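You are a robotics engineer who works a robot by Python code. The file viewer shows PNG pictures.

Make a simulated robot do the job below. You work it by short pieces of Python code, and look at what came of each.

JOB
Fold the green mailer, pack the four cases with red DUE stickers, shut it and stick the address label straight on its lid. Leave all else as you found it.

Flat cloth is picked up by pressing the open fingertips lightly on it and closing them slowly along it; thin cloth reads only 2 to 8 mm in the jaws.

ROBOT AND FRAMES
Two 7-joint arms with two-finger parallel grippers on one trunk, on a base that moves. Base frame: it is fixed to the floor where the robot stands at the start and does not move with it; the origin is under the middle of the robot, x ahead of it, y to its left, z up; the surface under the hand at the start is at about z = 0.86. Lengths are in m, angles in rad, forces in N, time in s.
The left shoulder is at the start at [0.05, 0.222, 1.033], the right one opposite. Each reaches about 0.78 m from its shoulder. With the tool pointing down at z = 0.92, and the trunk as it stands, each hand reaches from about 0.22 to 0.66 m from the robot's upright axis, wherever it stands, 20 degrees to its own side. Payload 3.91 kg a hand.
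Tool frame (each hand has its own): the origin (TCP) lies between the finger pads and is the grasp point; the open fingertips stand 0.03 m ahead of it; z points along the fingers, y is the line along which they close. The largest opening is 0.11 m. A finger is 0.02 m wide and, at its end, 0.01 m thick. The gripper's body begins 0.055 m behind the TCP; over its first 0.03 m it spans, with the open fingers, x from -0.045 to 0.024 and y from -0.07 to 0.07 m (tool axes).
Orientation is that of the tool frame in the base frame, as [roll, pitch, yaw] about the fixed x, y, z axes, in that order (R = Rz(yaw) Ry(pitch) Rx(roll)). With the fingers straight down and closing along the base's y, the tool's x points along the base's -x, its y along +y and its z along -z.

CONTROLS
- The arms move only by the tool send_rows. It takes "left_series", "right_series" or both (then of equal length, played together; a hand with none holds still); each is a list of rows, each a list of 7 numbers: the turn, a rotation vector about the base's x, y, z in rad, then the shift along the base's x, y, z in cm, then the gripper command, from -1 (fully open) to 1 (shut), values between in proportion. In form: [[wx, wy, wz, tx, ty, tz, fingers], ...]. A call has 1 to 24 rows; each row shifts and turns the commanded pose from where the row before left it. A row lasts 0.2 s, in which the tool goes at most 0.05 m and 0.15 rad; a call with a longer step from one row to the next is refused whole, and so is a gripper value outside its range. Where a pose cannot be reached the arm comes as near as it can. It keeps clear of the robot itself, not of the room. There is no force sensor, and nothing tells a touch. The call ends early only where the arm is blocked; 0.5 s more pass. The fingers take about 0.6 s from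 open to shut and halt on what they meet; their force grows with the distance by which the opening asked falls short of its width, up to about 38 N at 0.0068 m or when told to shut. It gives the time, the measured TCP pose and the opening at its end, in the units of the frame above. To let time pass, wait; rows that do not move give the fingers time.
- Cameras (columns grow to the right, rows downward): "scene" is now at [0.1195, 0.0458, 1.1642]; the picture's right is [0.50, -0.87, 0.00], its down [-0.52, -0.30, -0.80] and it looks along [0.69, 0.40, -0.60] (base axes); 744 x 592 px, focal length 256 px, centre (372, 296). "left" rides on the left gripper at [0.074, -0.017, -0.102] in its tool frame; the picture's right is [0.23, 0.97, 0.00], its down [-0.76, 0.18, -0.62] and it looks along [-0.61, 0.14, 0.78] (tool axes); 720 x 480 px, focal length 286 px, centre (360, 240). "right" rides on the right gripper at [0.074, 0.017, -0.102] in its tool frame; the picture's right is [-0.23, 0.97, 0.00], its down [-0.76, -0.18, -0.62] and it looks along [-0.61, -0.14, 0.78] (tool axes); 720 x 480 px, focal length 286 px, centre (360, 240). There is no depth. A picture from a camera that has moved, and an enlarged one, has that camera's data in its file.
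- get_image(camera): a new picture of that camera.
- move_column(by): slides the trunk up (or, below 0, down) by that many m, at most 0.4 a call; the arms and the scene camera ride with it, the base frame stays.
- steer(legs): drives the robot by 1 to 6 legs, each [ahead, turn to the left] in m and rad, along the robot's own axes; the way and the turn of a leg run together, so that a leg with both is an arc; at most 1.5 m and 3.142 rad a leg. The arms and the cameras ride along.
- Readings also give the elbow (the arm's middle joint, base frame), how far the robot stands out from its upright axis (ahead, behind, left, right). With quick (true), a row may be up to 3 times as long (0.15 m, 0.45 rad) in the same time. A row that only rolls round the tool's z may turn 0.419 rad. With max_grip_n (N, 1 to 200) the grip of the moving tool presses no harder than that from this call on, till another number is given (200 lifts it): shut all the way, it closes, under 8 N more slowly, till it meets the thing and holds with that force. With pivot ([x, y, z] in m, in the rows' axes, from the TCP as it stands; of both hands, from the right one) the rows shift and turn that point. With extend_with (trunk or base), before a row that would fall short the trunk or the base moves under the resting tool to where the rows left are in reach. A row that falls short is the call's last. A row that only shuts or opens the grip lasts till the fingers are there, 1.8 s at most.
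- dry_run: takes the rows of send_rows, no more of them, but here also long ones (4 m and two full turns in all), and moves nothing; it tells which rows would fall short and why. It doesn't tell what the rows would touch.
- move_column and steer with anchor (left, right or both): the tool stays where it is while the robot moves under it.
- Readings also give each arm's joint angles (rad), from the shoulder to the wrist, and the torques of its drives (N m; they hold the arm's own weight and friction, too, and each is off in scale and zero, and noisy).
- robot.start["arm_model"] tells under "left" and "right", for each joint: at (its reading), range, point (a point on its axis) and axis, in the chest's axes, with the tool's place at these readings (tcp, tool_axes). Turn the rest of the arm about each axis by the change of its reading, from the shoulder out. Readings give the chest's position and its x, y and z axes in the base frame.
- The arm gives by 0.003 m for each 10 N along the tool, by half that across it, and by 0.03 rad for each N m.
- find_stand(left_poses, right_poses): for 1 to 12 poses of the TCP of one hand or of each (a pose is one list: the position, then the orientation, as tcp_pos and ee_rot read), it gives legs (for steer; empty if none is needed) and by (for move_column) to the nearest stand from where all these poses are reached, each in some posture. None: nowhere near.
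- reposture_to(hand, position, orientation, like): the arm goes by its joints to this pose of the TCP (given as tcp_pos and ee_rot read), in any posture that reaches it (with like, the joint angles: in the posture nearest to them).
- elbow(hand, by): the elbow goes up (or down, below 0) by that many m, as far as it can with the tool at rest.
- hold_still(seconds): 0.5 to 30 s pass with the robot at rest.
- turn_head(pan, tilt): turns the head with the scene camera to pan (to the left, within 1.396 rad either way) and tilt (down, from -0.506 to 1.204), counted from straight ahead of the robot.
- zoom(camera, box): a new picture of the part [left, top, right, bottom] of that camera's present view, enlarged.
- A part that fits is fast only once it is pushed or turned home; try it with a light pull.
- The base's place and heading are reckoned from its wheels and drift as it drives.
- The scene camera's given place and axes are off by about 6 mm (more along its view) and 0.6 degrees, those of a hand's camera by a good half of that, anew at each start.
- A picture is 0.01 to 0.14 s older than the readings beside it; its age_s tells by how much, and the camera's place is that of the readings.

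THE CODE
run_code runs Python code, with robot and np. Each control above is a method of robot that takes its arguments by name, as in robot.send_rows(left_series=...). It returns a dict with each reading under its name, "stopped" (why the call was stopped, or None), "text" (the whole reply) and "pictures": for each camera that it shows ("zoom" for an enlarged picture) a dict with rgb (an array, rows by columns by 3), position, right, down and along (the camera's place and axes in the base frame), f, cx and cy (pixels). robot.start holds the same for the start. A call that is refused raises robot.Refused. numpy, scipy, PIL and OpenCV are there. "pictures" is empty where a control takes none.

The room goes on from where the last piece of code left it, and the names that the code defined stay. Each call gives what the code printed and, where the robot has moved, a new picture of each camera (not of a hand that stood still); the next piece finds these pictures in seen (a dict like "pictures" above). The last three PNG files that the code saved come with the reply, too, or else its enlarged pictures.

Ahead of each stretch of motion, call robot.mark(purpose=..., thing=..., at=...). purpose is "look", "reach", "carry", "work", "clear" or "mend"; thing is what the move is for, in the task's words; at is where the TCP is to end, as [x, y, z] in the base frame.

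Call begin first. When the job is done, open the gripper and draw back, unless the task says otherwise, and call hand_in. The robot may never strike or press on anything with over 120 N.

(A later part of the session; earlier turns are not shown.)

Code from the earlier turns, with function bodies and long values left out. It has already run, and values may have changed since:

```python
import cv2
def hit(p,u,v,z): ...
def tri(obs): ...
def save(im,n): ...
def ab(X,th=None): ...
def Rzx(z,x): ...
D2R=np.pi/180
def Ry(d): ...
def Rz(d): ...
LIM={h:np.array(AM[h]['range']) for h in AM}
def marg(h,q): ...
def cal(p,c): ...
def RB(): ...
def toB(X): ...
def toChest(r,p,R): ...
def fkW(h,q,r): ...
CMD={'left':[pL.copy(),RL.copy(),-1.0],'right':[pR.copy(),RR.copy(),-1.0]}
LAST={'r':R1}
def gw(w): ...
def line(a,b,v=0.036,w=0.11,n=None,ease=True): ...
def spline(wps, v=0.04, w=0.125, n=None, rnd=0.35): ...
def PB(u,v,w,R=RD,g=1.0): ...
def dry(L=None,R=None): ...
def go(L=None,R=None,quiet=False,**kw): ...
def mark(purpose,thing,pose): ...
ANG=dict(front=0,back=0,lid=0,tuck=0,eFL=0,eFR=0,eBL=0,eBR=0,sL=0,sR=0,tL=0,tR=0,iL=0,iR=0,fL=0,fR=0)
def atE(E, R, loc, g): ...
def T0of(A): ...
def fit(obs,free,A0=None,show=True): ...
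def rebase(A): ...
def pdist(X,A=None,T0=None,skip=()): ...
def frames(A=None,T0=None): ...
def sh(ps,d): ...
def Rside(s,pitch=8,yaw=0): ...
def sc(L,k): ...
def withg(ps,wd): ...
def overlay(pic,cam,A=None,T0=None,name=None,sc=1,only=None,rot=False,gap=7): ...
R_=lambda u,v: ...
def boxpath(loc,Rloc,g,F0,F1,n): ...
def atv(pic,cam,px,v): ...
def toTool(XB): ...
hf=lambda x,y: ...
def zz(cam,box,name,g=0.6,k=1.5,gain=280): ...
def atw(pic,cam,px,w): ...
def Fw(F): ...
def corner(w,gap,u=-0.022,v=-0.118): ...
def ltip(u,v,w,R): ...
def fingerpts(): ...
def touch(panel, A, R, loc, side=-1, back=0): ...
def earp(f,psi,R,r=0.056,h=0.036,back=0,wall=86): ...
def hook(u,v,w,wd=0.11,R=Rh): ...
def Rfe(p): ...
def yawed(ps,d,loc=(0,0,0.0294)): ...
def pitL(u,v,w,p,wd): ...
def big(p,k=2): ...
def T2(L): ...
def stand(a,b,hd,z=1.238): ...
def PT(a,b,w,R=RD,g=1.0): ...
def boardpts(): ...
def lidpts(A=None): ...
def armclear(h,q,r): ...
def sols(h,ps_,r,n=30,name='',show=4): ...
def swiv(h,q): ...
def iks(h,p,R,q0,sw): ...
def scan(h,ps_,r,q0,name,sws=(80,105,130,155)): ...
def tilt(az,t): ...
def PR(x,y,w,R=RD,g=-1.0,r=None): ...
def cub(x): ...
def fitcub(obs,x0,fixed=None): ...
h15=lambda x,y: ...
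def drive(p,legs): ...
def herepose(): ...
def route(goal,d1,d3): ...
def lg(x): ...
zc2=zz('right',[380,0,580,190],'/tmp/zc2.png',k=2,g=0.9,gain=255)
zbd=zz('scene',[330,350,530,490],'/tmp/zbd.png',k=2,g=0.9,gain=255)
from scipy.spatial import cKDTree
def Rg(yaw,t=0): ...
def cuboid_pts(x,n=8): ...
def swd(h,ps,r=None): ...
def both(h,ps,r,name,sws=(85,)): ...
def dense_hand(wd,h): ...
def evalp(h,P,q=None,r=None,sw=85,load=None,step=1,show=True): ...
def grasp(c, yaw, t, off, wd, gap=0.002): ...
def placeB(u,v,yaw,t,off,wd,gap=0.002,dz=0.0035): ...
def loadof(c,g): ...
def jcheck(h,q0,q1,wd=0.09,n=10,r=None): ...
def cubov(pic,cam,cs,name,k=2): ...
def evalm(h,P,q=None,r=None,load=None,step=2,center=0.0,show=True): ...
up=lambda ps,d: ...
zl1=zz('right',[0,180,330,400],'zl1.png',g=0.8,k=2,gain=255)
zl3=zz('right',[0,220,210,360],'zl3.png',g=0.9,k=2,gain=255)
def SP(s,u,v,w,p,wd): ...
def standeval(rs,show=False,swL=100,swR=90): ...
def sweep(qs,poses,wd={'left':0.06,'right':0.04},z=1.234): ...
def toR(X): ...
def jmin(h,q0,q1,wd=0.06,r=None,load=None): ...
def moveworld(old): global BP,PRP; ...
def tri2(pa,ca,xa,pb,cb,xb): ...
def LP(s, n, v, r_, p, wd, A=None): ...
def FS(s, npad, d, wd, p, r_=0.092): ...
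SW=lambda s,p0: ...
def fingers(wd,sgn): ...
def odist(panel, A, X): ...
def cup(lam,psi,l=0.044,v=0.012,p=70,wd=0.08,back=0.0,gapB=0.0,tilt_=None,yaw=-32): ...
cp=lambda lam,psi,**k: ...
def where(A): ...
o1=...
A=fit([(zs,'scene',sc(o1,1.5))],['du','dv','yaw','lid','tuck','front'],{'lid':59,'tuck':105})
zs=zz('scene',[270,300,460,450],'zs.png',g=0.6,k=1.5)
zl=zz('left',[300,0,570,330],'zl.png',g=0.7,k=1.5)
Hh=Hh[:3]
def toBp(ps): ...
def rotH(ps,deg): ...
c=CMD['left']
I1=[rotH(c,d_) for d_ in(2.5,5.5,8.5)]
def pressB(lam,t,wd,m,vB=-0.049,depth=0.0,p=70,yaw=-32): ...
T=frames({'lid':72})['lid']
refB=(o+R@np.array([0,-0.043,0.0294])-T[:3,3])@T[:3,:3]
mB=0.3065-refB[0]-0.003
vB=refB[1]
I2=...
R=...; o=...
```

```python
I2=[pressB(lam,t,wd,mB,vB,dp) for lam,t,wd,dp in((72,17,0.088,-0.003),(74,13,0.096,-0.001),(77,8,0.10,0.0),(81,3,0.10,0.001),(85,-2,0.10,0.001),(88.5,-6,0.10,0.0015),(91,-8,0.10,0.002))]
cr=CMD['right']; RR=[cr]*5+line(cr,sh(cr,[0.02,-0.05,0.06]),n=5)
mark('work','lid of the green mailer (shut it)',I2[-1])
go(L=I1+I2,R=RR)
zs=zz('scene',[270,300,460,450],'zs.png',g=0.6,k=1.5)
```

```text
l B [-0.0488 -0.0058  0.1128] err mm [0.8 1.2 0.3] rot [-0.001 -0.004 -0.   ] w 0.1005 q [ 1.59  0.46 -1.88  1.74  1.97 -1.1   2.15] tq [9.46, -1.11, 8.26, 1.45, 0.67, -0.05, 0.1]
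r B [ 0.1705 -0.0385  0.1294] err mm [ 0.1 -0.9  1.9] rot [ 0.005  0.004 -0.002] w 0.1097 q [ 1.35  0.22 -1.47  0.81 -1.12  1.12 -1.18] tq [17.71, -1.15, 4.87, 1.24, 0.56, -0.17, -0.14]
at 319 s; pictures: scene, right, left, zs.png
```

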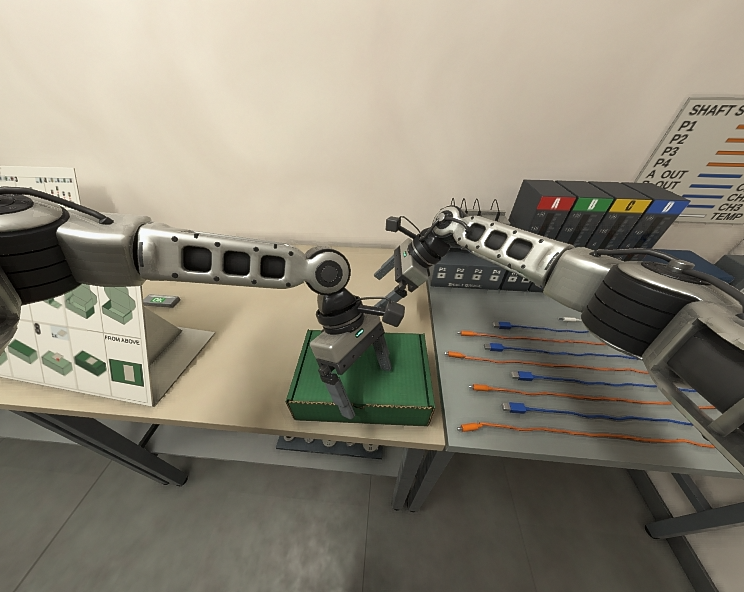

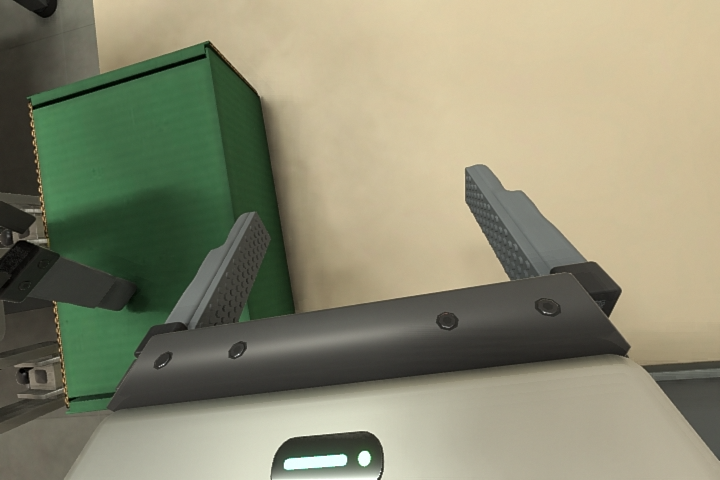

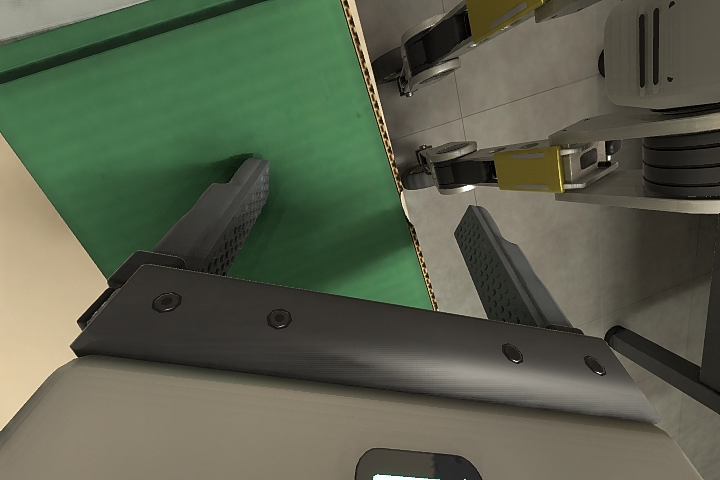

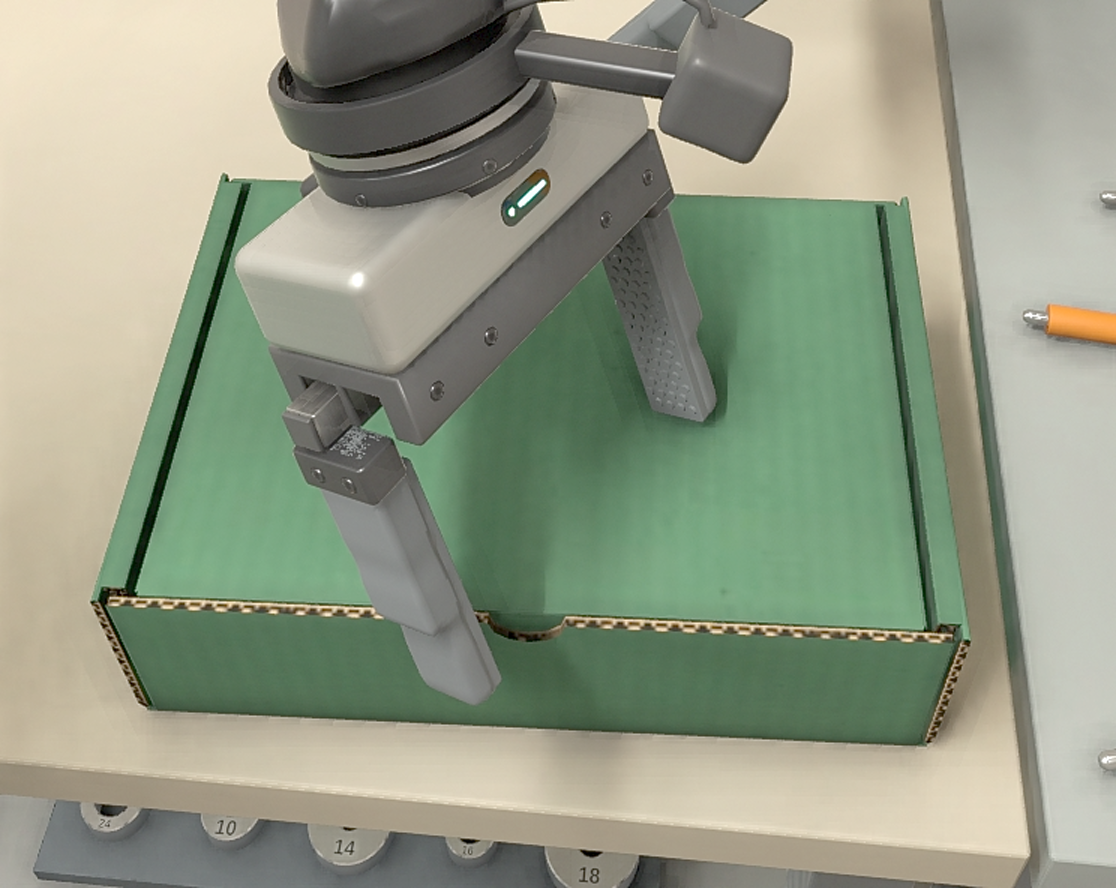

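```python
o1=[('sL',(-0.08,0.1965,0.0),(91,601)),('sR',(-0.08,-0.1965,0.0),(971,640)),('sR',(0.08,-0.1965,0.0),(907,199)),('sL',(0.08,0.1965,0.0),(221,176)),('sL',(-0.08,0.1235,0.0),(143,706)),('sR',(-0.08,-0.1235,0.0),(930,743)),('front',(-0.1525,0.12,0.0015),(108,601)),('front',(-0.1525,-0.12,0.0015),(953,638)),('lid',(0.3065,-0.112,0.0),(925,628)),('lid',(0.3065,0.112,0.0),(136,597))]
A=fit([(zs,'scene',sc(o1,1.5))],['du','dv','yaw','front','lid'],{'lid':91,'tuck':88}); rebase(A); LPT=cKDTree(lidpts())
# label, bar, printer and OK case in the present odometry, from the scene camera
zp=zz('scene',[130,225,240,315],'zp.png',g=0.8,k=2,gain=255)
save(cv2.resize(zbd['rgb'],None,fx=1.5,fy=1.5,interpolation=cv2.INTER_CUBIC),'zbd.png')
```

```text
{'du': -0.9, 'dv': 0.5, 'yaw': -0.4, 'front': 88.5, 'lid': 94.9} res mm [0.4 0.6 0.5 0.3 1.1 0.7 0.1 0.2 2.4 3.6]
at 319 s; pictures: zp.png, zbd.png
```

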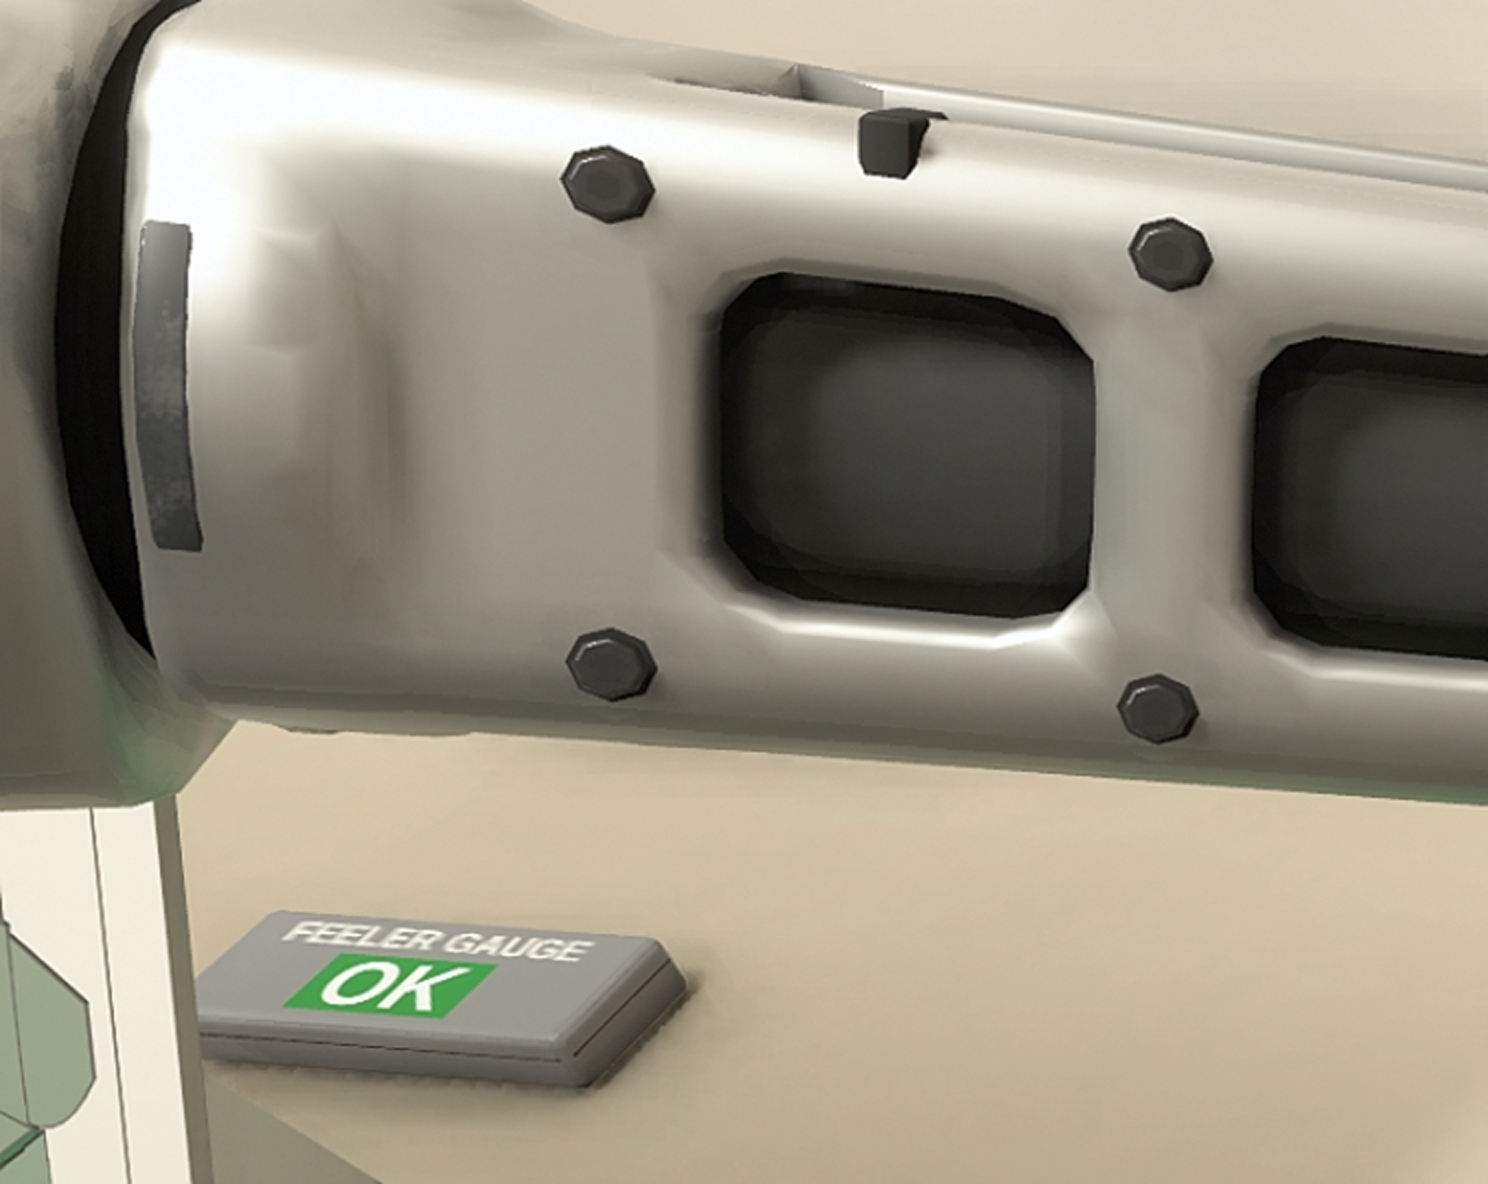

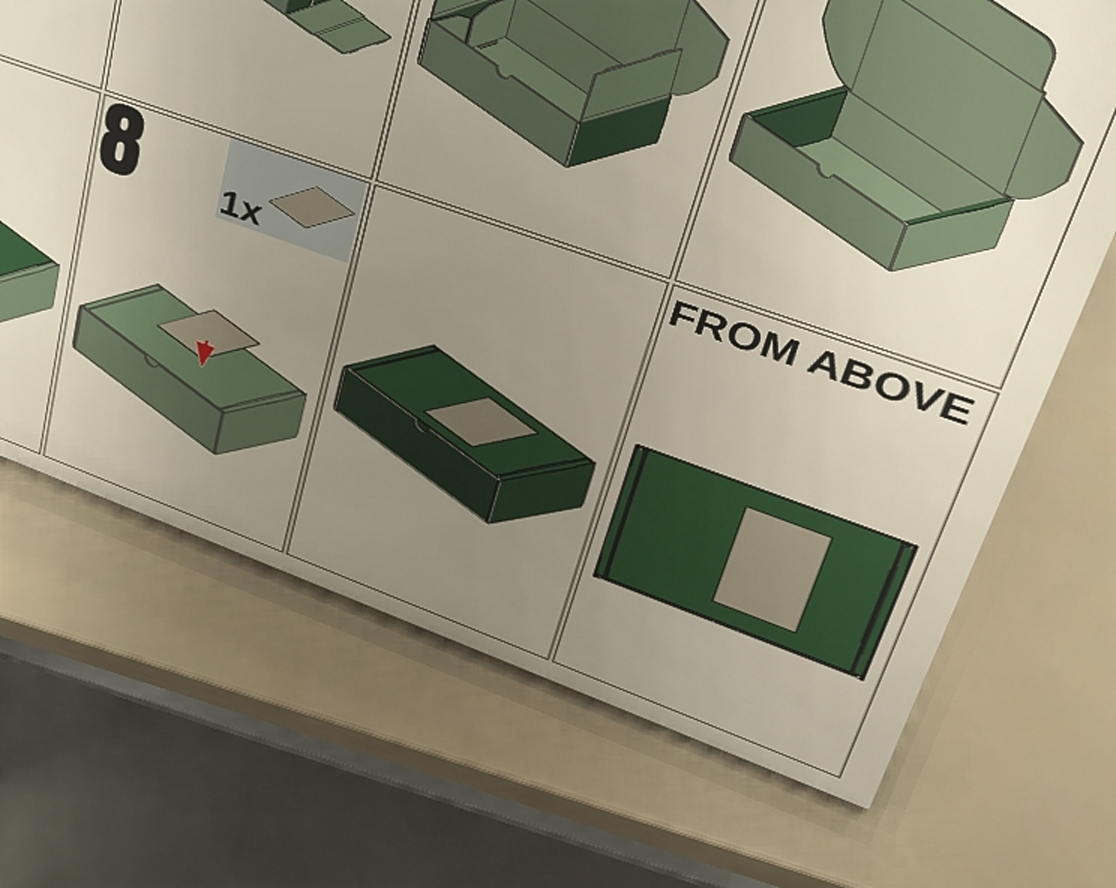

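```python
Hm=cv2.getPerspectiveTransform(np.float32([(637,445),(918,546),(863,680),(594,576)]),np.float32([(0.08,0.125),(0.08,-0.125),(-0.08,-0.125),(-0.08,0.125)]))
Lq=cv2.perspectiveTransform(np.float32([[(747,507),(832,538),(797,633),(712,601)]]),Hm)[0]; print('board label',np.round(Lq,4).tolist(),Lq.mean(0))
def triT(L):
    X,res=tri([(cal(p,c),*hf(*x)) for p,c,x in L]); return np.round(ab(X)-[0,0,0.8602],4),np.round(np.abs(res).max(),1)
print('label FR',*triT([(zl1,'right',(233,890)),(zl3,'right',(578,485)),(zc2,'right',(434,600))]))
print('label BR',*triT([(zl1,'right',(57,250)),(zc2,'right',(357,873))]))
print('bar top FR',*triT([(zl1,'right',(259,764)),(zl3,'right',(540,298))]))
print('bar top BR',*triT([(zl1,'right',(250,730)),(zl3,'right',(497,240))]))
print('bar low FR',*triT([(zl1,'right',(276,755)),(zl3,'right',(561,283))]))
for nm,p,px,w in(('label FR zl1',zl1,(233,890),0.0735),('label FR zl3',zl3,(578,485),0.0735),('label FR zc2',zc2,(434,600),0.0735),('label FL zc2',zc2,(687,594),0.0735),('label BR zl1',zl1,(57,250),0.0735),('bar FR zl1',zl1,(259,764),0.073),('bar FR zl3',zl3,(540,298),0.073),('bar at label zl1',zl1,(198,763),0.073),('bar at label zl3',zl3,(430,306),0.073)):
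    print(nm,np.round(ab(hit(cal(p,'right'),*hf(*px),0.8602+w)),4))
OKC=fitcub([(zl3,'right',2,[((1,1,1),(695,580)),((1,-1,1),(1238,552)),((-1,-1,1),(1315,697)),((-1,1,1),(803,720)),((1,1,0),(757,520)),((1,-1,0),(1287,490)),((-1,-1,0),(1358,630))])],[0.71,0.61,0,0.04,0.085,0.015])
OKC2=fitcub([(zp,'scene',2,[((1,1,1),(272,908)),((1,-1,1),(660,937)),((-1,-1,1),(560,1044)),((1,-1,0),(692,990)),((-1,-1,0),(590,1090))])],[0.73,0.62,0,0.04,0.085,0.015])
```

```text
board label [[0.056699998676776886, 0.01769999973475933], [0.05660000070929527, -0.05790000036358833], [-0.05689999833703041, -0.059300001710653305], [-0.057500001043081284, 0.018400000408291817]] [-0.0003 -0.0203]
label FR [0.7887 0.575  0.0736] 3.3
label BR [0.9041 0.576  0.074 ] 4.2
bar top FR [0.822  0.5463 0.086 ] 3.1
bar top BR [0.8293 0.5442 0.0875] 2.0
bar low FR [0.8214 0.5476 0.0827] 3.2
label FR zl1 [0.789  0.5763 0.9337]
label FR zl3 [0.7882 0.5752 0.9337]
label FR zc2 [0.788  0.5743 0.9337]
label FL zc2 [0.7876 0.6506 0.9337]
label BR zl1 [0.9044 0.5782 0.9337]
bar FR zl1 [0.8137 0.5654 0.9332]
bar FR zl3 [0.8128 0.5638 0.9332]
bar at label zl1 [0.8135 0.5775 0.9332]
bar at label zl3 [0.8127 0.5761 0.9332]
[ 0.7028  0.6098 -0.6141  0.0318  0.0892  0.0139] res [0.3 0.3 0.6 0.3 0.5 0.6 0.4]
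[ 0.7193  0.6205 -1.3362  0.032   0.0901  0.014 ] res [0.2 0.6 0.8 0.5 0.3]
at 319 s; pictures: none, as the robot has not moved
```

```python
LAB=dict(a0=0.788+0.0165,b0=0.575+0.0107,yaw=0.5,w=0.0735,L=0.1155,Wd=0.0763,bar=0.025)
def Rlab(al,t,cam='L'):
    c,s=np.cos(al*D2R),np.sin(al*D2R); return Rzx([c,s,-np.tan(t*D2R)],[-s,c,0] if cam=='L' else [s,-c,0])
def atT(E,R,g): return PT(*(np.array(E)-R@[0,0,0.0294]),R,g)
def labpick(al=38,t=10,cam='L',wd=0.03,da=0,db=0,dw=0): return atT([LAB['a0']+0.0145+da,LAB['b0']+0.022+db,LAB['w']+dw],Rlab(al,t,cam),gw(wd))
def labplace(al=38,cam='L',dw=0,beta=9): return atE([-0.0425,-0.035,0.077+0.016+dw],Ry(beta)@Rlab(al,0,cam),(0,0,0.0294),1.0)
for st_ in((0.17,0.22,60,1.234),(0.17,0.22,60,1.13),(0.18,0.28,45,1.234)):
    print(st_)
    for cam in 'LR': both('right',labpick(cam=cam),stand(*st_),'pick '+cam)
for st_ in((0.0,0.03,0,1.234),(0.0,0.03,0,1.13),(0.03,0.10,0,1.18),(0.0,0.0,15,1.18),(0.107,0.1,0,1.18)):
    print(st_)
    for cam in 'LR': both('right',labplace(cam=cam),stand(*st_),'place '+cam)
    both('left',PB(0.025,-0.018,0.11,Rg(-20,20)),stand(*st_),'press')
```

```text
(0.17, 0.22, 60, 1.234)
pick L     r sw85 [ 0.86  0.76 -1.34  1.3  -0.5  -0.93 -2.79] m 0.21 elb [0.64 0.21 0.23] clr 0.055 0.114
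pick L     r sw84 [ 0.86  0.76 -1.34  1.3   2.64  0.93  0.35] m 0.22 elb [0.64 0.21 0.23] clr 0.054 0.114
pick R     r sw85 [ 0.86  0.76 -1.34  1.3  -0.5  -0.93  0.35] m 1.08 elb [0.64 0.21 0.23] clr 0.055 0.114
(0.17, 0.22, 60, 1.13)
pick L     r sw86 [ 1.07  0.9  -1.38  1.56 -0.23 -1.02 -3.  ] m 0.00 elb [0.67 0.19 0.18] clr 0.054 0.070
pick R     r sw85 [ 1.04  0.9  -1.34  1.56 -0.24 -1.02  0.12] m 0.95 elb [0.67 0.19 0.17] clr 0.055 0.066
(0.18, 0.28, 45, 1.234)
pick L     r sw85 [ 0.98  0.57 -1.51  1.27 -0.51 -0.88 -2.78] m 0.22 elb [0.63 0.21 0.23] clr 0.055 0.112
pick L     r sw84 [ 0.98  0.56 -1.51  1.27  2.63  0.88  0.36] m 0.24 elb [0.63 0.21 0.23] clr 0.054 0.112
pick R     r sw85 [ 0.98  0.57 -1.51  1.27 -0.51 -0.88  0.36] m 0.97 elb [0.63 0.21 0.23] clr 0.055 0.112
(0.0, 0.03, 0, 1.234)
place L    r sw84 [ 0.83  0.83 -1.6   1.92  2.1   0.54  0.56] m 0.60 elb [ 0.21 -0.4   0.23] clr 0.542 0.093
place R    r sw84 [ 0.83  0.83 -1.59  1.92 -1.04 -0.53  0.56] m 0.60 elb [ 0.21 -0.4   0.23] clr 0.542 0.093
press      l sw85 [ 1.38  0.16 -1.57  1.27 -2.01  1.25 -2.28] m 0.56 elb [0.34 0.28 0.32] clr 0.219 0.163
press      l sw85 [ 1.38  0.16 -1.57  1.27  1.13 -1.25  0.87] m 0.56 elb [0.34 0.28 0.32] clr 0.219 0.163
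(0.0, 0.03, 0, 1.13)
place L    r sw84 [ 1.04  0.93 -1.55  2.18  2.64  0.56  0.18] m 0.22 elb [ 0.22 -0.42  0.17] clr 0.542 0.093
place R    r sw84 [ 1.04  0.93 -1.55  2.18 -0.5  -0.56  0.18] m 0.34 elb [ 0.22 -0.42  0.17] clr 0.542 0.093
press      l sw85 [ 1.55  0.17 -1.47  1.31 -1.87  1.42 -2.3 ] m 0.57 elb [0.35 0.28 0.27] clr 0.192 0.148
press      l sw85 [ 1.55  0.17 -1.47  1.31  1.27 -1.42  0.84] m 0.57 elb [0.35 0.28 0.27] clr 0.192 0.148
(0.03, 0.1, 0, 1.18)
place L    r sw85 [ 0.53  1.12 -1.18  2.16 -0.96 -0.33 -2.69] m 0.31 elb [ 0.16 -0.38  0.2 ] clr 0.542 0.093
place L    r sw84 [ 0.53  1.12 -1.18  2.16  2.18  0.33  0.45] m 0.35 elb [ 0.16 -0.38  0.2 ] clr 0.542 0.093
place R    r sw84 [ 0.53  1.12 -1.18  2.16 -0.96 -0.33  0.45] m 0.35 elb [ 0.16 -0.38  0.2 ] clr 0.542 0.093
press      l sw85 [ 1.47 -0.02 -1.54  1.24 -1.96  1.37 -2.17] m 0.38 elb [0.38 0.3  0.29] clr 0.173 0.159
press      l sw85 [ 1.47 -0.02 -1.54  1.24  1.18 -1.37  0.98] m 0.38 elb [0.38 0.3  0.29] clr 0.173 0.159
(0.0, 0.0, 15, 1.18)
place L    r sw84 [ 0.62  1.1  -1.34  2.23 -0.8  -0.71 -2.84] m 0.16 elb [ 0.26 -0.42  0.2 ] clr 0.542 0.093
place L    r sw84 [ 0.62  1.1  -1.34  2.23  2.35  0.71  0.3 ] m 0.28 elb [ 0.26 -0.42  0.2 ] clr 0.542 0.093
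place R    r sw84 [ 0.62  1.1  -1.34  2.23 -0.8  -0.71  0.3 ] m 0.28 elb [ 0.26 -0.42  0.2 ] clr 0.542 0.093
press      l sw85 [ 1.48 -0.15 -1.54  1.   -1.87  1.27 -2.53] m 0.25 elb [0.29 0.24 0.29] clr 0.268 0.159
press      l sw85 [ 1.48 -0.15 -1.54  1.    1.27 -1.27  0.61] m 0.25 elb [0.29 0.24 0.29] clr 0.268 0.159
(0.107, 0.1, 0, 1.18)
place L    r sw85 [ 0.06  1.19 -0.9   2.37 -1.08 -0.39 -2.77] m 0.14 elb [ 0.18 -0.39  0.2 ] clr 0.542 0.093
place L    r sw84 [ 0.06  1.19 -0.9   2.37  2.06  0.39  0.37] m 0.14 elb [ 0.18 -0.39  0.2 ] clr 0.542 0.093
place R    r sw84 [ 0.06  1.2  -0.9   2.37 -1.08 -0.39  0.37] m 0.14 elb [ 0.18 -0.39  0.2 ] clr 0.542 0.093
place R    r sw84 [ 0.06  1.19 -0.9   2.37  2.06  0.39 -2.77] m 0.14 elb [ 0.18 -0.39  0.2 ] clr 0.542 0.093
press      l sw85 [ 1.46  0.05 -1.55  1.58 -2.01  1.47 -1.9 ] m 0.45 elb [0.45 0.32 0.29] clr 0.105 0.158
press      l sw85 [ 1.46  0.05 -1.55  1.58  1.13 -1.47  1.24] m 0.45 elb [0.45 0.32 0.29] clr 0.105 0.158
at 319 s; pictures: none, as the robot has not moved
```

```python
trL=PR(0.37,0.2,0.23,Rg(0,15),gw(0.02))
c=CMD['left']; P=spline([c,withg(up(c,0.045),0.09),trL],w=0.13,v=0.04); q=evalm('left',P[1:],show=False); print(np.round(q,2))
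mark('clear','lid of the green mailer',trL)
go(L=P)
zs=zz('scene',[270,300,460,450],'zs.png',g=0.6,k=1.5)
zr=zz('right',[0,20,300,220],'zr.png',g=0.6,k=2)
```

```text
n 11 min marg 0.21 maxerr 0.000 hand brd 0.186 lid 0.055 arm brd 0.174 lid 0.210
[ 2.01  1.   -1.89  2.31  1.52 -1.38  1.29]
l B [-0.0434  0.1657  0.2306] err mm [0.8 2.4 0.8] rot [-0.002 -0.002 -0.002] w 0.0205 q [ 2.    1.01 -1.87  2.31  1.52 -1.39  1.28] tq [7.24, -2.74, 8.74, -1.69, -0.15, 0.13, 0.06]
r B [ 0.1716 -0.0377  0.1292] err mm [-0.1 -0.6  1.7] rot [ 0.005  0.004 -0.002] w 0.1097 q [ 1.35  0.22 -1.47  0.81 -1.12  1.12 -1.18] tq [17.53, -0.51, 4.52, 1.55, 0.49, -0.32, -0.08]
at 322 s; pictures: scene, left, zs.png, zr.png
```

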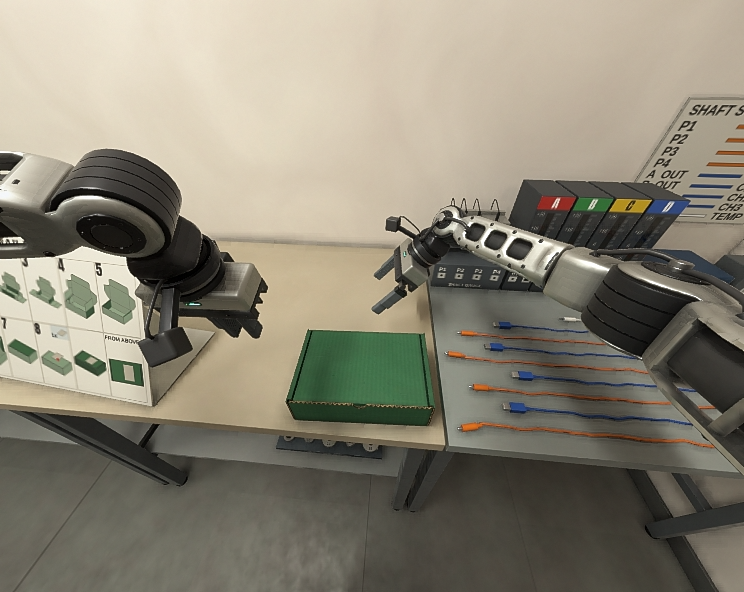

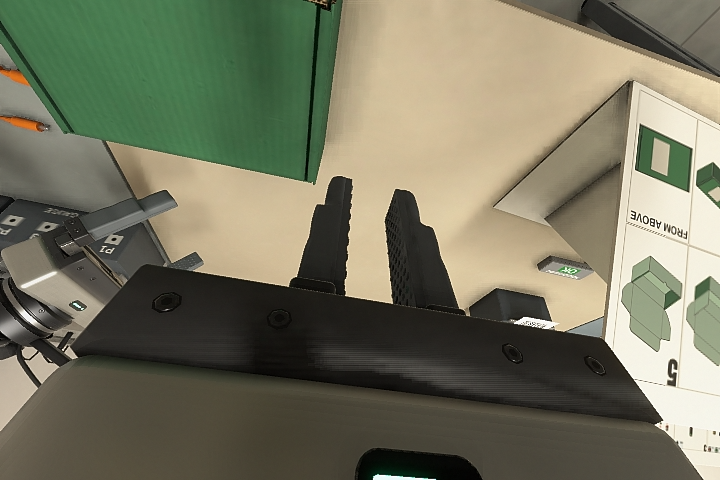

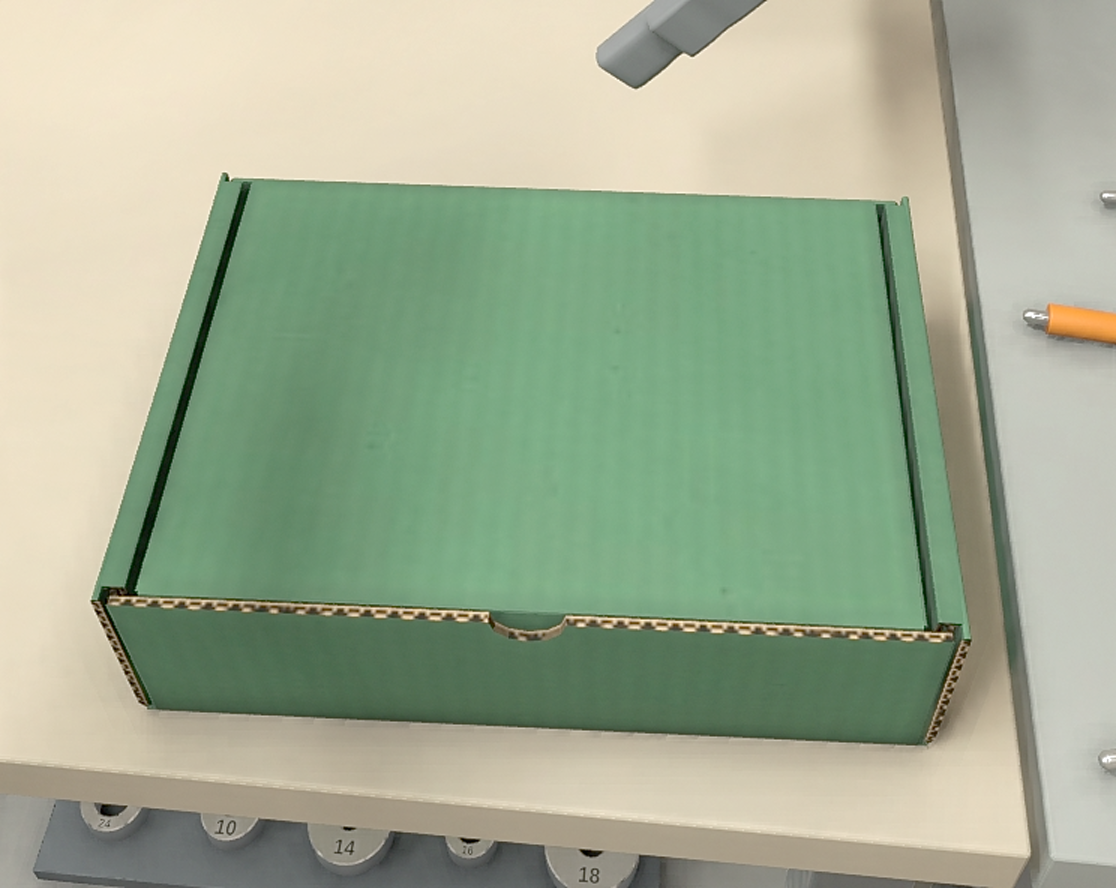

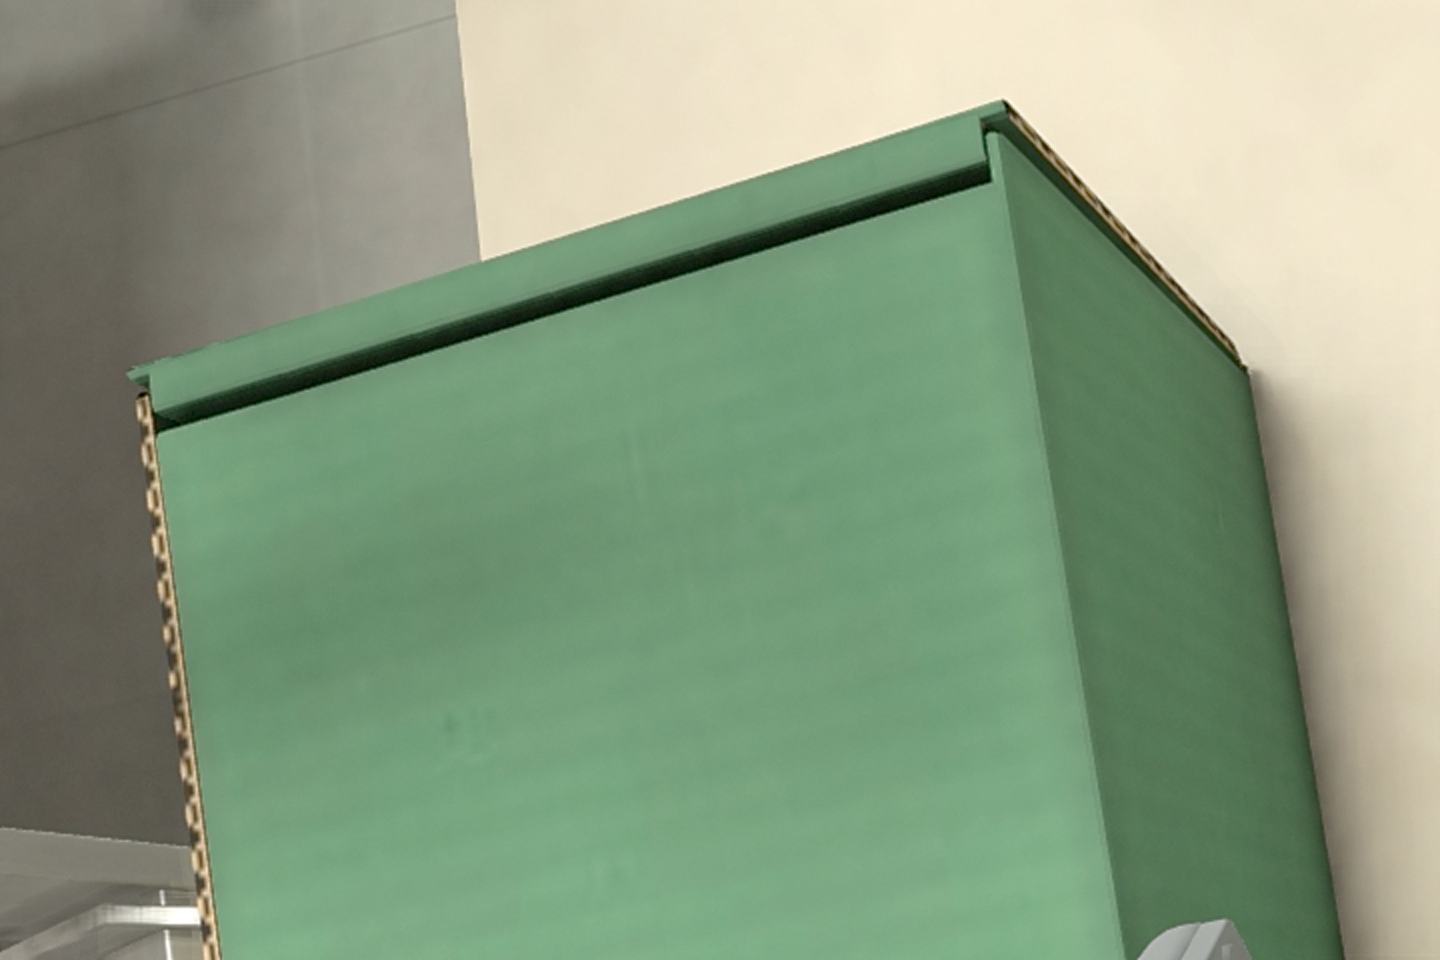

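```python
ANG['lid']=91.5; ANG['tuck']=88; LPT=cKDTree(lidpts())
r=LAST['r']; here=herepose(); print(np.round(here,3))
legs=[[0.0,float(74*D2R-here[2])],[0.175,0.0]]; e=drive(here,legs)[-1]; print(np.round(e,3)); rs=stand(e[0],e[1],e[2]/D2R,1.231)
PRN=np.array([0.8703+0.0165-0.001,0.6125+0.0107,1.0,0.1095,0.119,0.0724]); PRP=cKDTree(cuboid_pts(PRN,14)); OKP=cKDTree(cuboid_pts(OKC2,10))
preL=atT([0.775,0.40,0.175],Rlab(42,20,'R'),gw(0.03))
qp,e_=iks('right',*toChest(rs,preL[0],preL[1]),[0.9,1.2,-1.3,1.8,-0.5,-0.9,0.3],95); print(np.round(qp,2),e_,marg('right',qp))
P=spline([preL,labpick(cam='R',da=-0.012,db=-0.075,dw=0.012),labpick(cam='R',da=-0.002,db=-0.035),labpick(cam='R')],v=0.03)
q=evalm('right',P,qp,rs,step=1)
for ps in P: X=dense_hand(0.03,'right')@ps[1].T+ps[0]; print('minw %.3f printer %.3f ok %.3f'%(X[:,2].min()-0.86,PRP.query(X)[0].min(),OKP.query(X)[0].min()),end=' | ')
print(); q0=np.array(r['right_joint angles']); jcheck('right',q0,qp,0.11)
sweep({'left':np.array(r['left_joint angles']),'right':qp},[(x,y,int(t/D2R)) for x,y,t in drive(here,legs)[3::4]],{'left':0.02,'right':0.03},1.231)
```

```text
[ 0.107 -0.024  0.034]
[0.155 0.144 1.292]
[ 1.96  1.9  -2.35  2.21 -0.1  -0.92  0.05] 9.737784408757507e-09 0.21431049453078677
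 0 [0.758 0.398 0.174] [ 2.    1.8  -2.46  2.15 -0.17 -0.96  0.18] sw 99 m 0.11 e 0.000 | hand brd 0.085 lid 0.159 | arm 0.089 0.141
 1 [0.762 0.416 0.161] [ 2.02  1.65 -2.57  2.08 -0.23 -1.02  0.35] sw 106 m 0.00 e 0.000 | hand brd 0.082 lid 0.155 | arm 0.076 0.142
 2 [0.767 0.436 0.146] [ 1.91  1.48 -2.56  1.99 -0.26 -1.08  0.55] sw 115 m 0.00 e 0.000 | hand brd 0.078 lid 0.155 | arm 0.065 0.147
 3 [0.771 0.457 0.131] [ 1.81  1.32 -2.57  1.89 -0.26 -1.14  0.7 ] sw 122 m 0.00 e 0.000 | hand brd 0.070 lid 0.161 | arm 0.057 0.153
 4 [0.776 0.479 0.116] [ 1.72  1.18 -2.55  1.77 -0.24 -1.18  0.82] sw 128 m 0.02 e 0.000 | hand brd 0.061 lid 0.173 | arm 0.054 0.162
 5 [0.781 0.501 0.101] [ 1.63  1.07 -2.52  1.64 -0.21 -1.2   0.9 ] sw 132 m 0.04 e 0.000 | hand brd 0.057 lid 0.190 | arm 0.055 0.172
 6 [0.787 0.524 0.089] [ 1.56  0.97 -2.49  1.51 -0.18 -1.18  0.94] sw 134 m 0.07 e 0.000 | hand brd 0.047 lid 0.212 | arm 0.052 0.184
 7 [0.792 0.548 0.082] [ 1.51  0.89 -2.47  1.4  -0.14 -1.13  0.96] sw 135 m 0.10 e 0.000 | hand brd 0.045 lid 0.235 | arm 0.043 0.196
 8 [0.795 0.57  0.079] [ 1.48  0.83 -2.45  1.29 -0.1  -1.08  0.96] sw 136 m 0.12 e 0.000 | hand brd 0.044 lid 0.257 | arm 0.033 0.207
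 9 [0.796 0.59  0.079] [ 1.46  0.77 -2.43  1.2  -0.07 -1.04  0.95] sw 136 m 0.13 e 0.000 | hand brd 0.044 lid 0.276 | arm 0.021 0.217
n 10 min marg 0.00 maxerr 0.000 hand brd 0.044 lid 0.155 arm brd 0.021 lid 0.141
minw 0.125 printer 0.173 ok 0.205 | minw 0.110 printer 0.151 ok 0.183 | minw 0.094 printer 0.126 ok 0.161 | minw 0.077 printer 0.101 ok 0.138 | minw 0.060 printer 0.077 ok 0.116 | minw 0.043 printer 0.053 ok 0.096 | minw 0.029 printer 0.034 ok 0.069 | minw 0.022 printer 0.018 ok 0.044 | minw 0.019 printer 0.017 ok 0.022 | minw 0.019 printer 0.016 ok 0.008 | 
0.0 [ 0.695 -0.004  0.13 ] hand-board 0.408 lid 0.037 arm 0.497 0.165 sw 82
0.1 [ 0.728 -0.049  0.157] hand-board 0.447 lid 0.083 arm 0.550 0.195 sw 88
0.2 [ 0.749 -0.1    0.184] hand-board 0.485 lid 0.124 arm 0.602 0.224 sw 93
0.3 [ 0.76  -0.157  0.209] hand-board 0.530 lid 0.161 arm 0.651 0.254 sw 97
0.4 [ 0.76  -0.217  0.231] hand-board 0.585 lid 0.202 arm 0.696 0.283 sw 100
0.5 [ 0.749 -0.281  0.247] hand-board 0.644 lid 0.240 arm 0.725 0.311 sw 102
0.6 [ 0.726 -0.346  0.254] hand-board 0.707 lid 0.281 arm 0.725 0.331 sw 103
0.7 [ 0.69  -0.407  0.253] hand-board 0.751 lid 0.322 arm 0.725 0.342 sw 103
0.8 [ 0.643 -0.46   0.241] hand-board 0.794 lid 0.353 arm 0.725 0.343 sw 101
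0.9 [ 0.585 -0.498  0.218] hand-board 0.824 lid 0.347 arm 0.725 0.337 sw 98
1.0 [ 0.521 -0.516  0.187] hand-board 0.815 lid 0.324 arm 0.725 0.326 sw 95
0.11 -0.02   16 | l hand brd 0.171 lid 0.162 arm 0.259 0.308 | r hand brd 0.734 lid 0.245 arm 0.687 0.257
0.11 -0.02   30 | l hand brd 0.195 lid 0.231 arm 0.297 0.349 | r hand brd 0.635 lid 0.146 arm 0.625 0.187
0.11 -0.02   45 | l hand brd 0.258 lid 0.314 arm 0.365 0.405 | r hand brd 0.499 lid 0.078 arm 0.507 0.128
0.11 -0.02   59 | l hand brd 0.342 lid 0.380 arm 0.441 0.462 | r hand brd 0.358 lid 0.080 arm 0.391 0.120
0.11 -0.02   74 | l hand brd 0.438 lid 0.451 arm 0.526 0.525 | r hand brd 0.204 lid 0.075 arm 0.266 0.120
0.12 0.01   74 | l hand brd 0.429 lid 0.459 arm 0.514 0.530 | r hand brd 0.176 lid 0.086 arm 0.232 0.120
0.13 0.04   74 | l hand brd 0.421 lid 0.468 arm 0.504 0.534 | r hand brd 0.150 lid 0.099 arm 0.199 0.120
0.14 0.08   74 | l hand brd 0.414 lid 0.480 arm 0.496 0.527 | r hand brd 0.129 lid 0.115 arm 0.166 0.125
0.15 0.11   74 | l hand brd 0.407 lid 0.493 arm 0.489 0.522 | r hand brd 0.110 lid 0.139 arm 0.133 0.135
0.16 0.14   74 | l hand brd 0.400 lid 0.503 arm 0.482 0.519 | r hand brd 0.092 lid 0.164 arm 0.102 0.145
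at 322 s; pictures: none, as the robot has not moved
```

```python
for pre_,nm in((atT([0.775,0.40,0.175],Rlab(42,20,'R'),gw(0.03)),'a'),(atT([0.79,0.43,0.17],Rlab(44,18,'R'),gw(0.03)),'b')):
  for sw in(60,75,85):
    qp,e_=iks('right',*toChest(rs,pre_[0],pre_[1]),[0.3,1.6,-0.8,2.1,-0.5,-0.9,0.3],sw); 
    P=spline([pre_,labpick(cam='R',da=-0.012,db=-0.075,dw=0.012),labpick(cam='R',da=-0.002,db=-0.035),labpick(cam='R')],v=0.03)
    q=evalm('right',P,qp,rs,show=False); print(nm,sw,np.round(qp,2),'e %.3f'%e_,'->',np.round(q,2),'sw %d'%swiv('right',q),'elbow',np.round(ab(fkW('right',qp,rs)[2][3])-[0,0,.86],2),np.round(ab(fkW('right',q,rs)[2][3])-[0,0,.86],2))
```

```text
n 10 min marg 0.00 maxerr 0.000 hand brd 0.044 lid 0.155 arm brd 0.021 lid 0.137
a 60 [ 2.44  2.21 -2.57  2.22  0.05 -0.9  -0.46] e 0.006 -> [ 1.46  0.77 -2.43  1.2  -0.07 -1.04  0.95] sw 136 elbow [ 0.59 -0.03  0.23] [0.63 0.29 0.33]
n 10 min marg 0.00 maxerr 0.000 hand brd 0.044 lid 0.155 arm brd 0.021 lid 0.137
a 75 [ 2.35  2.11 -2.57  2.21 -0.01 -0.91 -0.29] e 0.001 -> [ 1.46  0.77 -2.43  1.2  -0.07 -1.04  0.95] sw 136 elbow [ 0.61 -0.03  0.26] [0.63 0.29 0.33]
n 10 min marg 0.00 maxerr 0.000 hand brd 0.044 lid 0.155 arm brd 0.021 lid 0.137
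a 85 [ 2.23  2.01 -2.52  2.21 -0.05 -0.91 -0.15] e 0.000 -> [ 1.46  0.77 -2.43  1.2  -0.07 -1.04  0.95] sw 136 elbow [ 0.62 -0.02  0.29] [0.63 0.29 0.33]
n 8 min marg 0.00 maxerr 0.000 hand brd 0.044 lid 0.162 arm brd 0.021 lid 0.149
b 60 [ 2.23  1.88 -2.57  2.1  -0.11 -0.84 -0.  ] e 0.005 -> [ 1.46  0.77 -2.43  1.2  -0.07 -1.04  0.95] sw 136 elbow [0.64 0.   0.31] [0.63 0.29 0.33]
n 8 min marg 0.00 maxerr 0.000 hand brd 0.044 lid 0.162 arm brd 0.021 lid 0.149
b 75 [ 2.2   1.86 -2.57  2.1  -0.13 -0.85  0.04] e 0.003 -> [ 1.46  0.77 -2.43  1.2  -0.07 -1.04  0.95] sw 136 elbow [0.65 0.   0.31] [0.63 0.29 0.33]
n 8 min marg 0.00 maxerr 0.000 hand brd 0.044 lid 0.162 arm brd 0.021 lid 0.149
b 85 [ 2.19  1.84 -2.57  2.09 -0.14 -0.86  0.07] e 0.001 -> [ 1.46  0.77 -2.43  1.2  -0.07 -1.04  0.95] sw 136 elbow [0.65 0.01 0.32] [0.63 0.29 0.33]
at 322 s; pictures: none, as the robot has not moved
```

```python
print(LIM['right'])
p=robot.get_image(camera='scene'); save(p['pictures']['scene']['rgb'],'s.png') if False else None
from PIL import Image
Image.fromarray(p['pictures']['scene']['rgb']).resize((1488,1184)).save('s.png')
```

```text
[[-1.1519  2.9671]
 [-0.4014  2.5656]
 [-2.5656  2.5656]
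 [ 0.0349  2.5133]
 [-2.8623  2.8623]
 [-2.0071  2.0071]
 [-3.002   3.002 ]]
at 322 s; pictures: s.png
```

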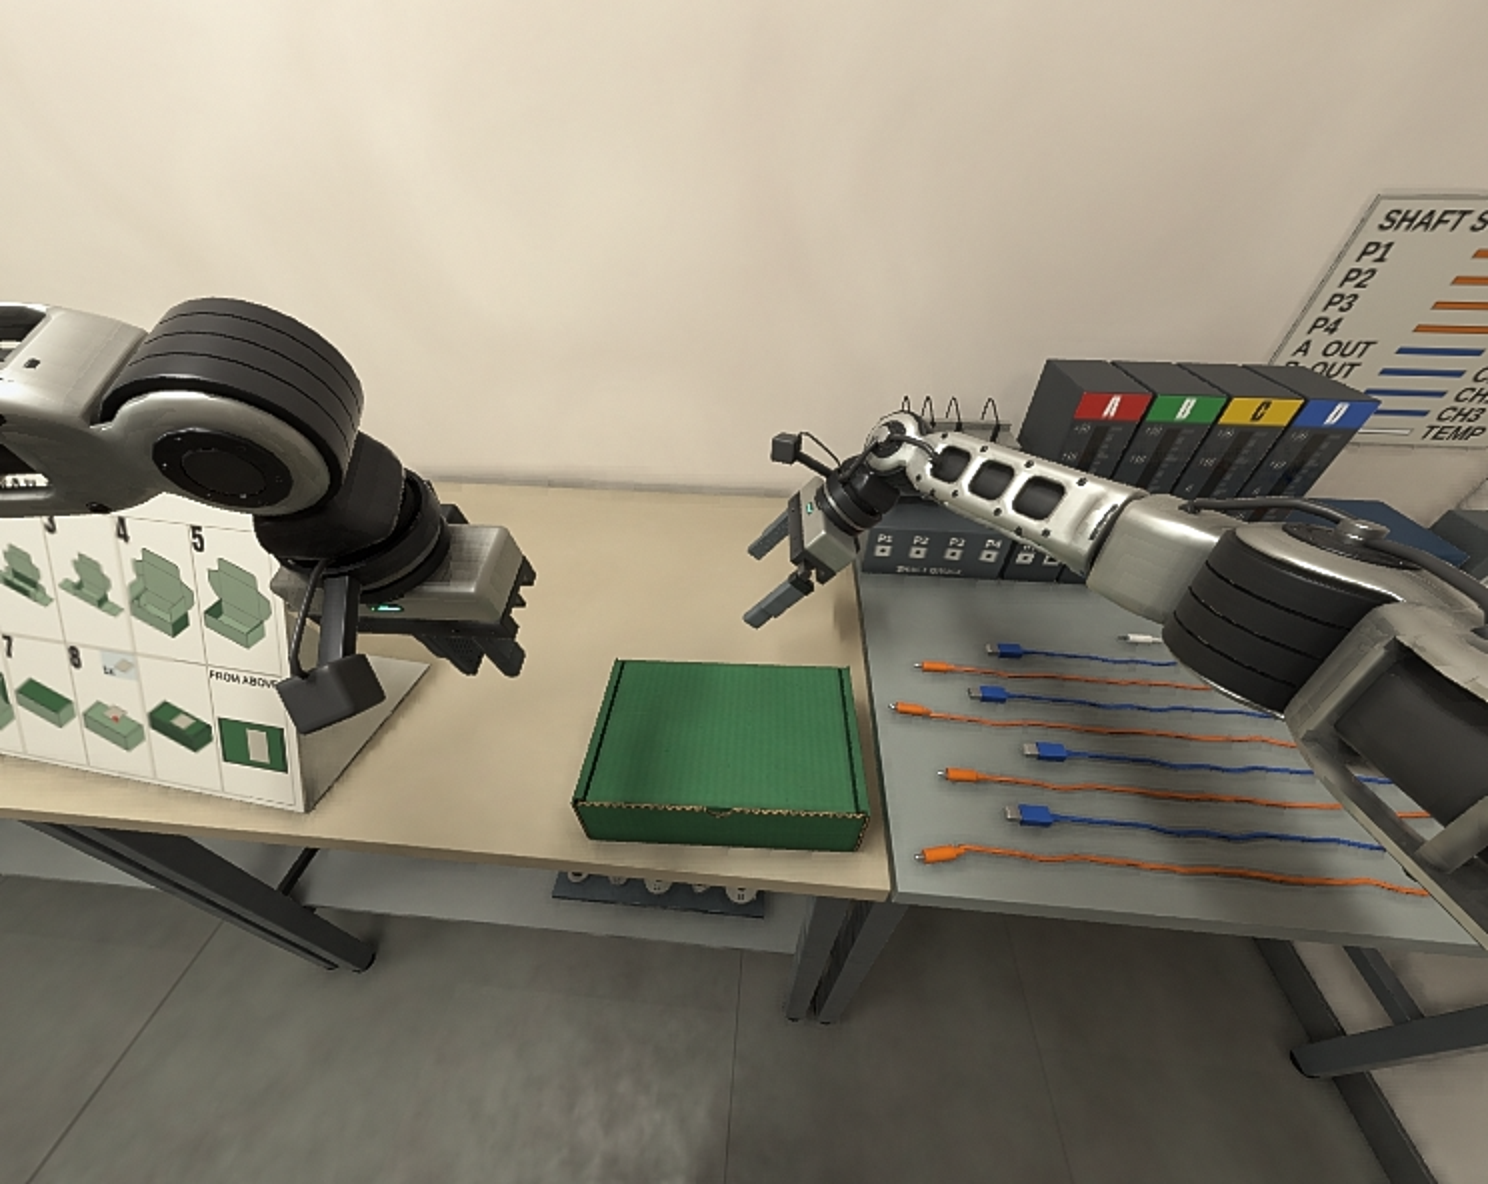

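```python
p0=herepose(); print(p0, p0[2]/D2R)
def tryst(a,b,hd,pre,q0=(0.86,0.76,-1.34,1.3,-0.5,-0.93,0.35),sw=85,show=False,cam='R'):
    rs=stand(a,b,hd,1.231)
    pk=labpick(38,10,cam)
    q,e=iks('right',*toChest(rs,pk[0],pk[1]),np.array(q0),sw)
    print('stand',a,b,hd,'pick q',np.round(q,2),'e %.3f sw %d'%(e,swiv('right',q)),'clr %.3f'%armclear('right',q,rs)[0],'d %.3f'%swd('right',pk))if False else print('stand',a,b,hd,'pick q',np.round(q,2),'e %.3f sw %d'%(e,swiv('right',q)),'clr %.3f'%armclear('right',q,rs)[0])
    P=spline([pk,labpick(38,10,cam,db=-0.035),labpick(38,10,cam,db=-0.075,dw=0.005),pre])
    qq=evalm('right',P,q,rs,show=show)
    print('  pre q',np.round(qq,2),'sw %d'%swiv('right',qq))
    return rs,qq
for s in [(0.173,0.203,60),(0.17,0.22,55),(0.17,0.25,50),(0.17,0.18,60),(0.17,0.15,65),(0.17,0.2,45),(0.17,0.28,45)]:
    tryst(*s,atT([0.80,0.46,0.165],Rlab(40,18,'R'),gw(0.03)))
```

```text
[ 0.107  -0.0242  0.0344] 1.9698604685322283
stand 0.173 0.203 60 pick q [ 0.91  0.71 -1.37  1.24 -0.48 -0.93  0.35] e 0.000 sw 84 clr 0.055
n 6 min marg 0.48 maxerr 0.000 hand brd 0.046 lid 0.181 arm brd 0.052 lid 0.106
  pre q [ 0.91  1.35 -1.33  2.03 -0.12 -1.01  0.16] sw 96
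stand 0.17 0.22 55 pick q [ 0.95  0.63 -1.43  1.2  -0.48 -0.89  0.36] e 0.000 sw 84 clr 0.055
n 6 min marg 0.52 maxerr 0.000 hand brd 0.046 lid 0.181 arm brd 0.052 lid 0.102
  pre q [ 1.    1.27 -1.4   1.99 -0.11 -0.97  0.12] sw 94
stand 0.17 0.25 50 pick q [ 0.97  0.6  -1.47  1.23 -0.5  -0.88  0.36] e 0.000 sw 84 clr 0.055
n 6 min marg 0.52 maxerr 0.000 hand brd 0.046 lid 0.181 arm brd 0.052 lid 0.099
  pre q [ 1.05  1.23 -1.45  2.   -0.12 -0.93  0.1 ] sw 94
stand 0.17 0.18 60 pick q [ 0.95  0.63 -1.4   1.13 -0.46 -0.89  0.36] e 0.000 sw 84 clr 0.055
n 6 min marg 0.55 maxerr 0.000 hand brd 0.046 lid 0.181 arm brd 0.052 lid 0.103
  pre q [ 0.97  1.27 -1.36  1.96 -0.1  -1.02  0.13] sw 94
stand 0.17 0.15 65 pick q [ 0.93  0.67 -1.36  1.09 -0.45 -0.89  0.37] e 0.000 sw 84 clr 0.055
n 6 min marg 0.56 maxerr 0.000 hand brd 0.046 lid 0.181 arm brd 0.052 lid 0.105
  pre q [ 0.92  1.31 -1.31  1.95 -0.09 -1.04  0.15] sw 95
stand 0.17 0.2 45 pick q [ 1.07  0.26 -1.56  0.82 -0.48 -0.74  0.42] e 0.000 sw 84 clr 0.042
n 6 min marg 0.72 maxerr 0.000 hand brd 0.046 lid 0.181 arm brd 0.052 lid 0.093
  pre q [ 1.2   0.93 -1.56  1.79 -0.05 -0.95  0.05] sw 90
stand 0.17 0.28 45 pick q [ 0.98  0.57 -1.5   1.24 -0.51 -0.85  0.36] e 0.000 sw 84 clr 0.053
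n 6 min marg 0.52 maxerr 0.000 hand brd 0.046 lid 0.181 arm brd 0.052 lid 0.097
  pre q [ 1.1   1.19 -1.5   1.99 -0.12 -0.88  0.09] sw 93
at 322 s; pictures: none, as the robot has not moved
```

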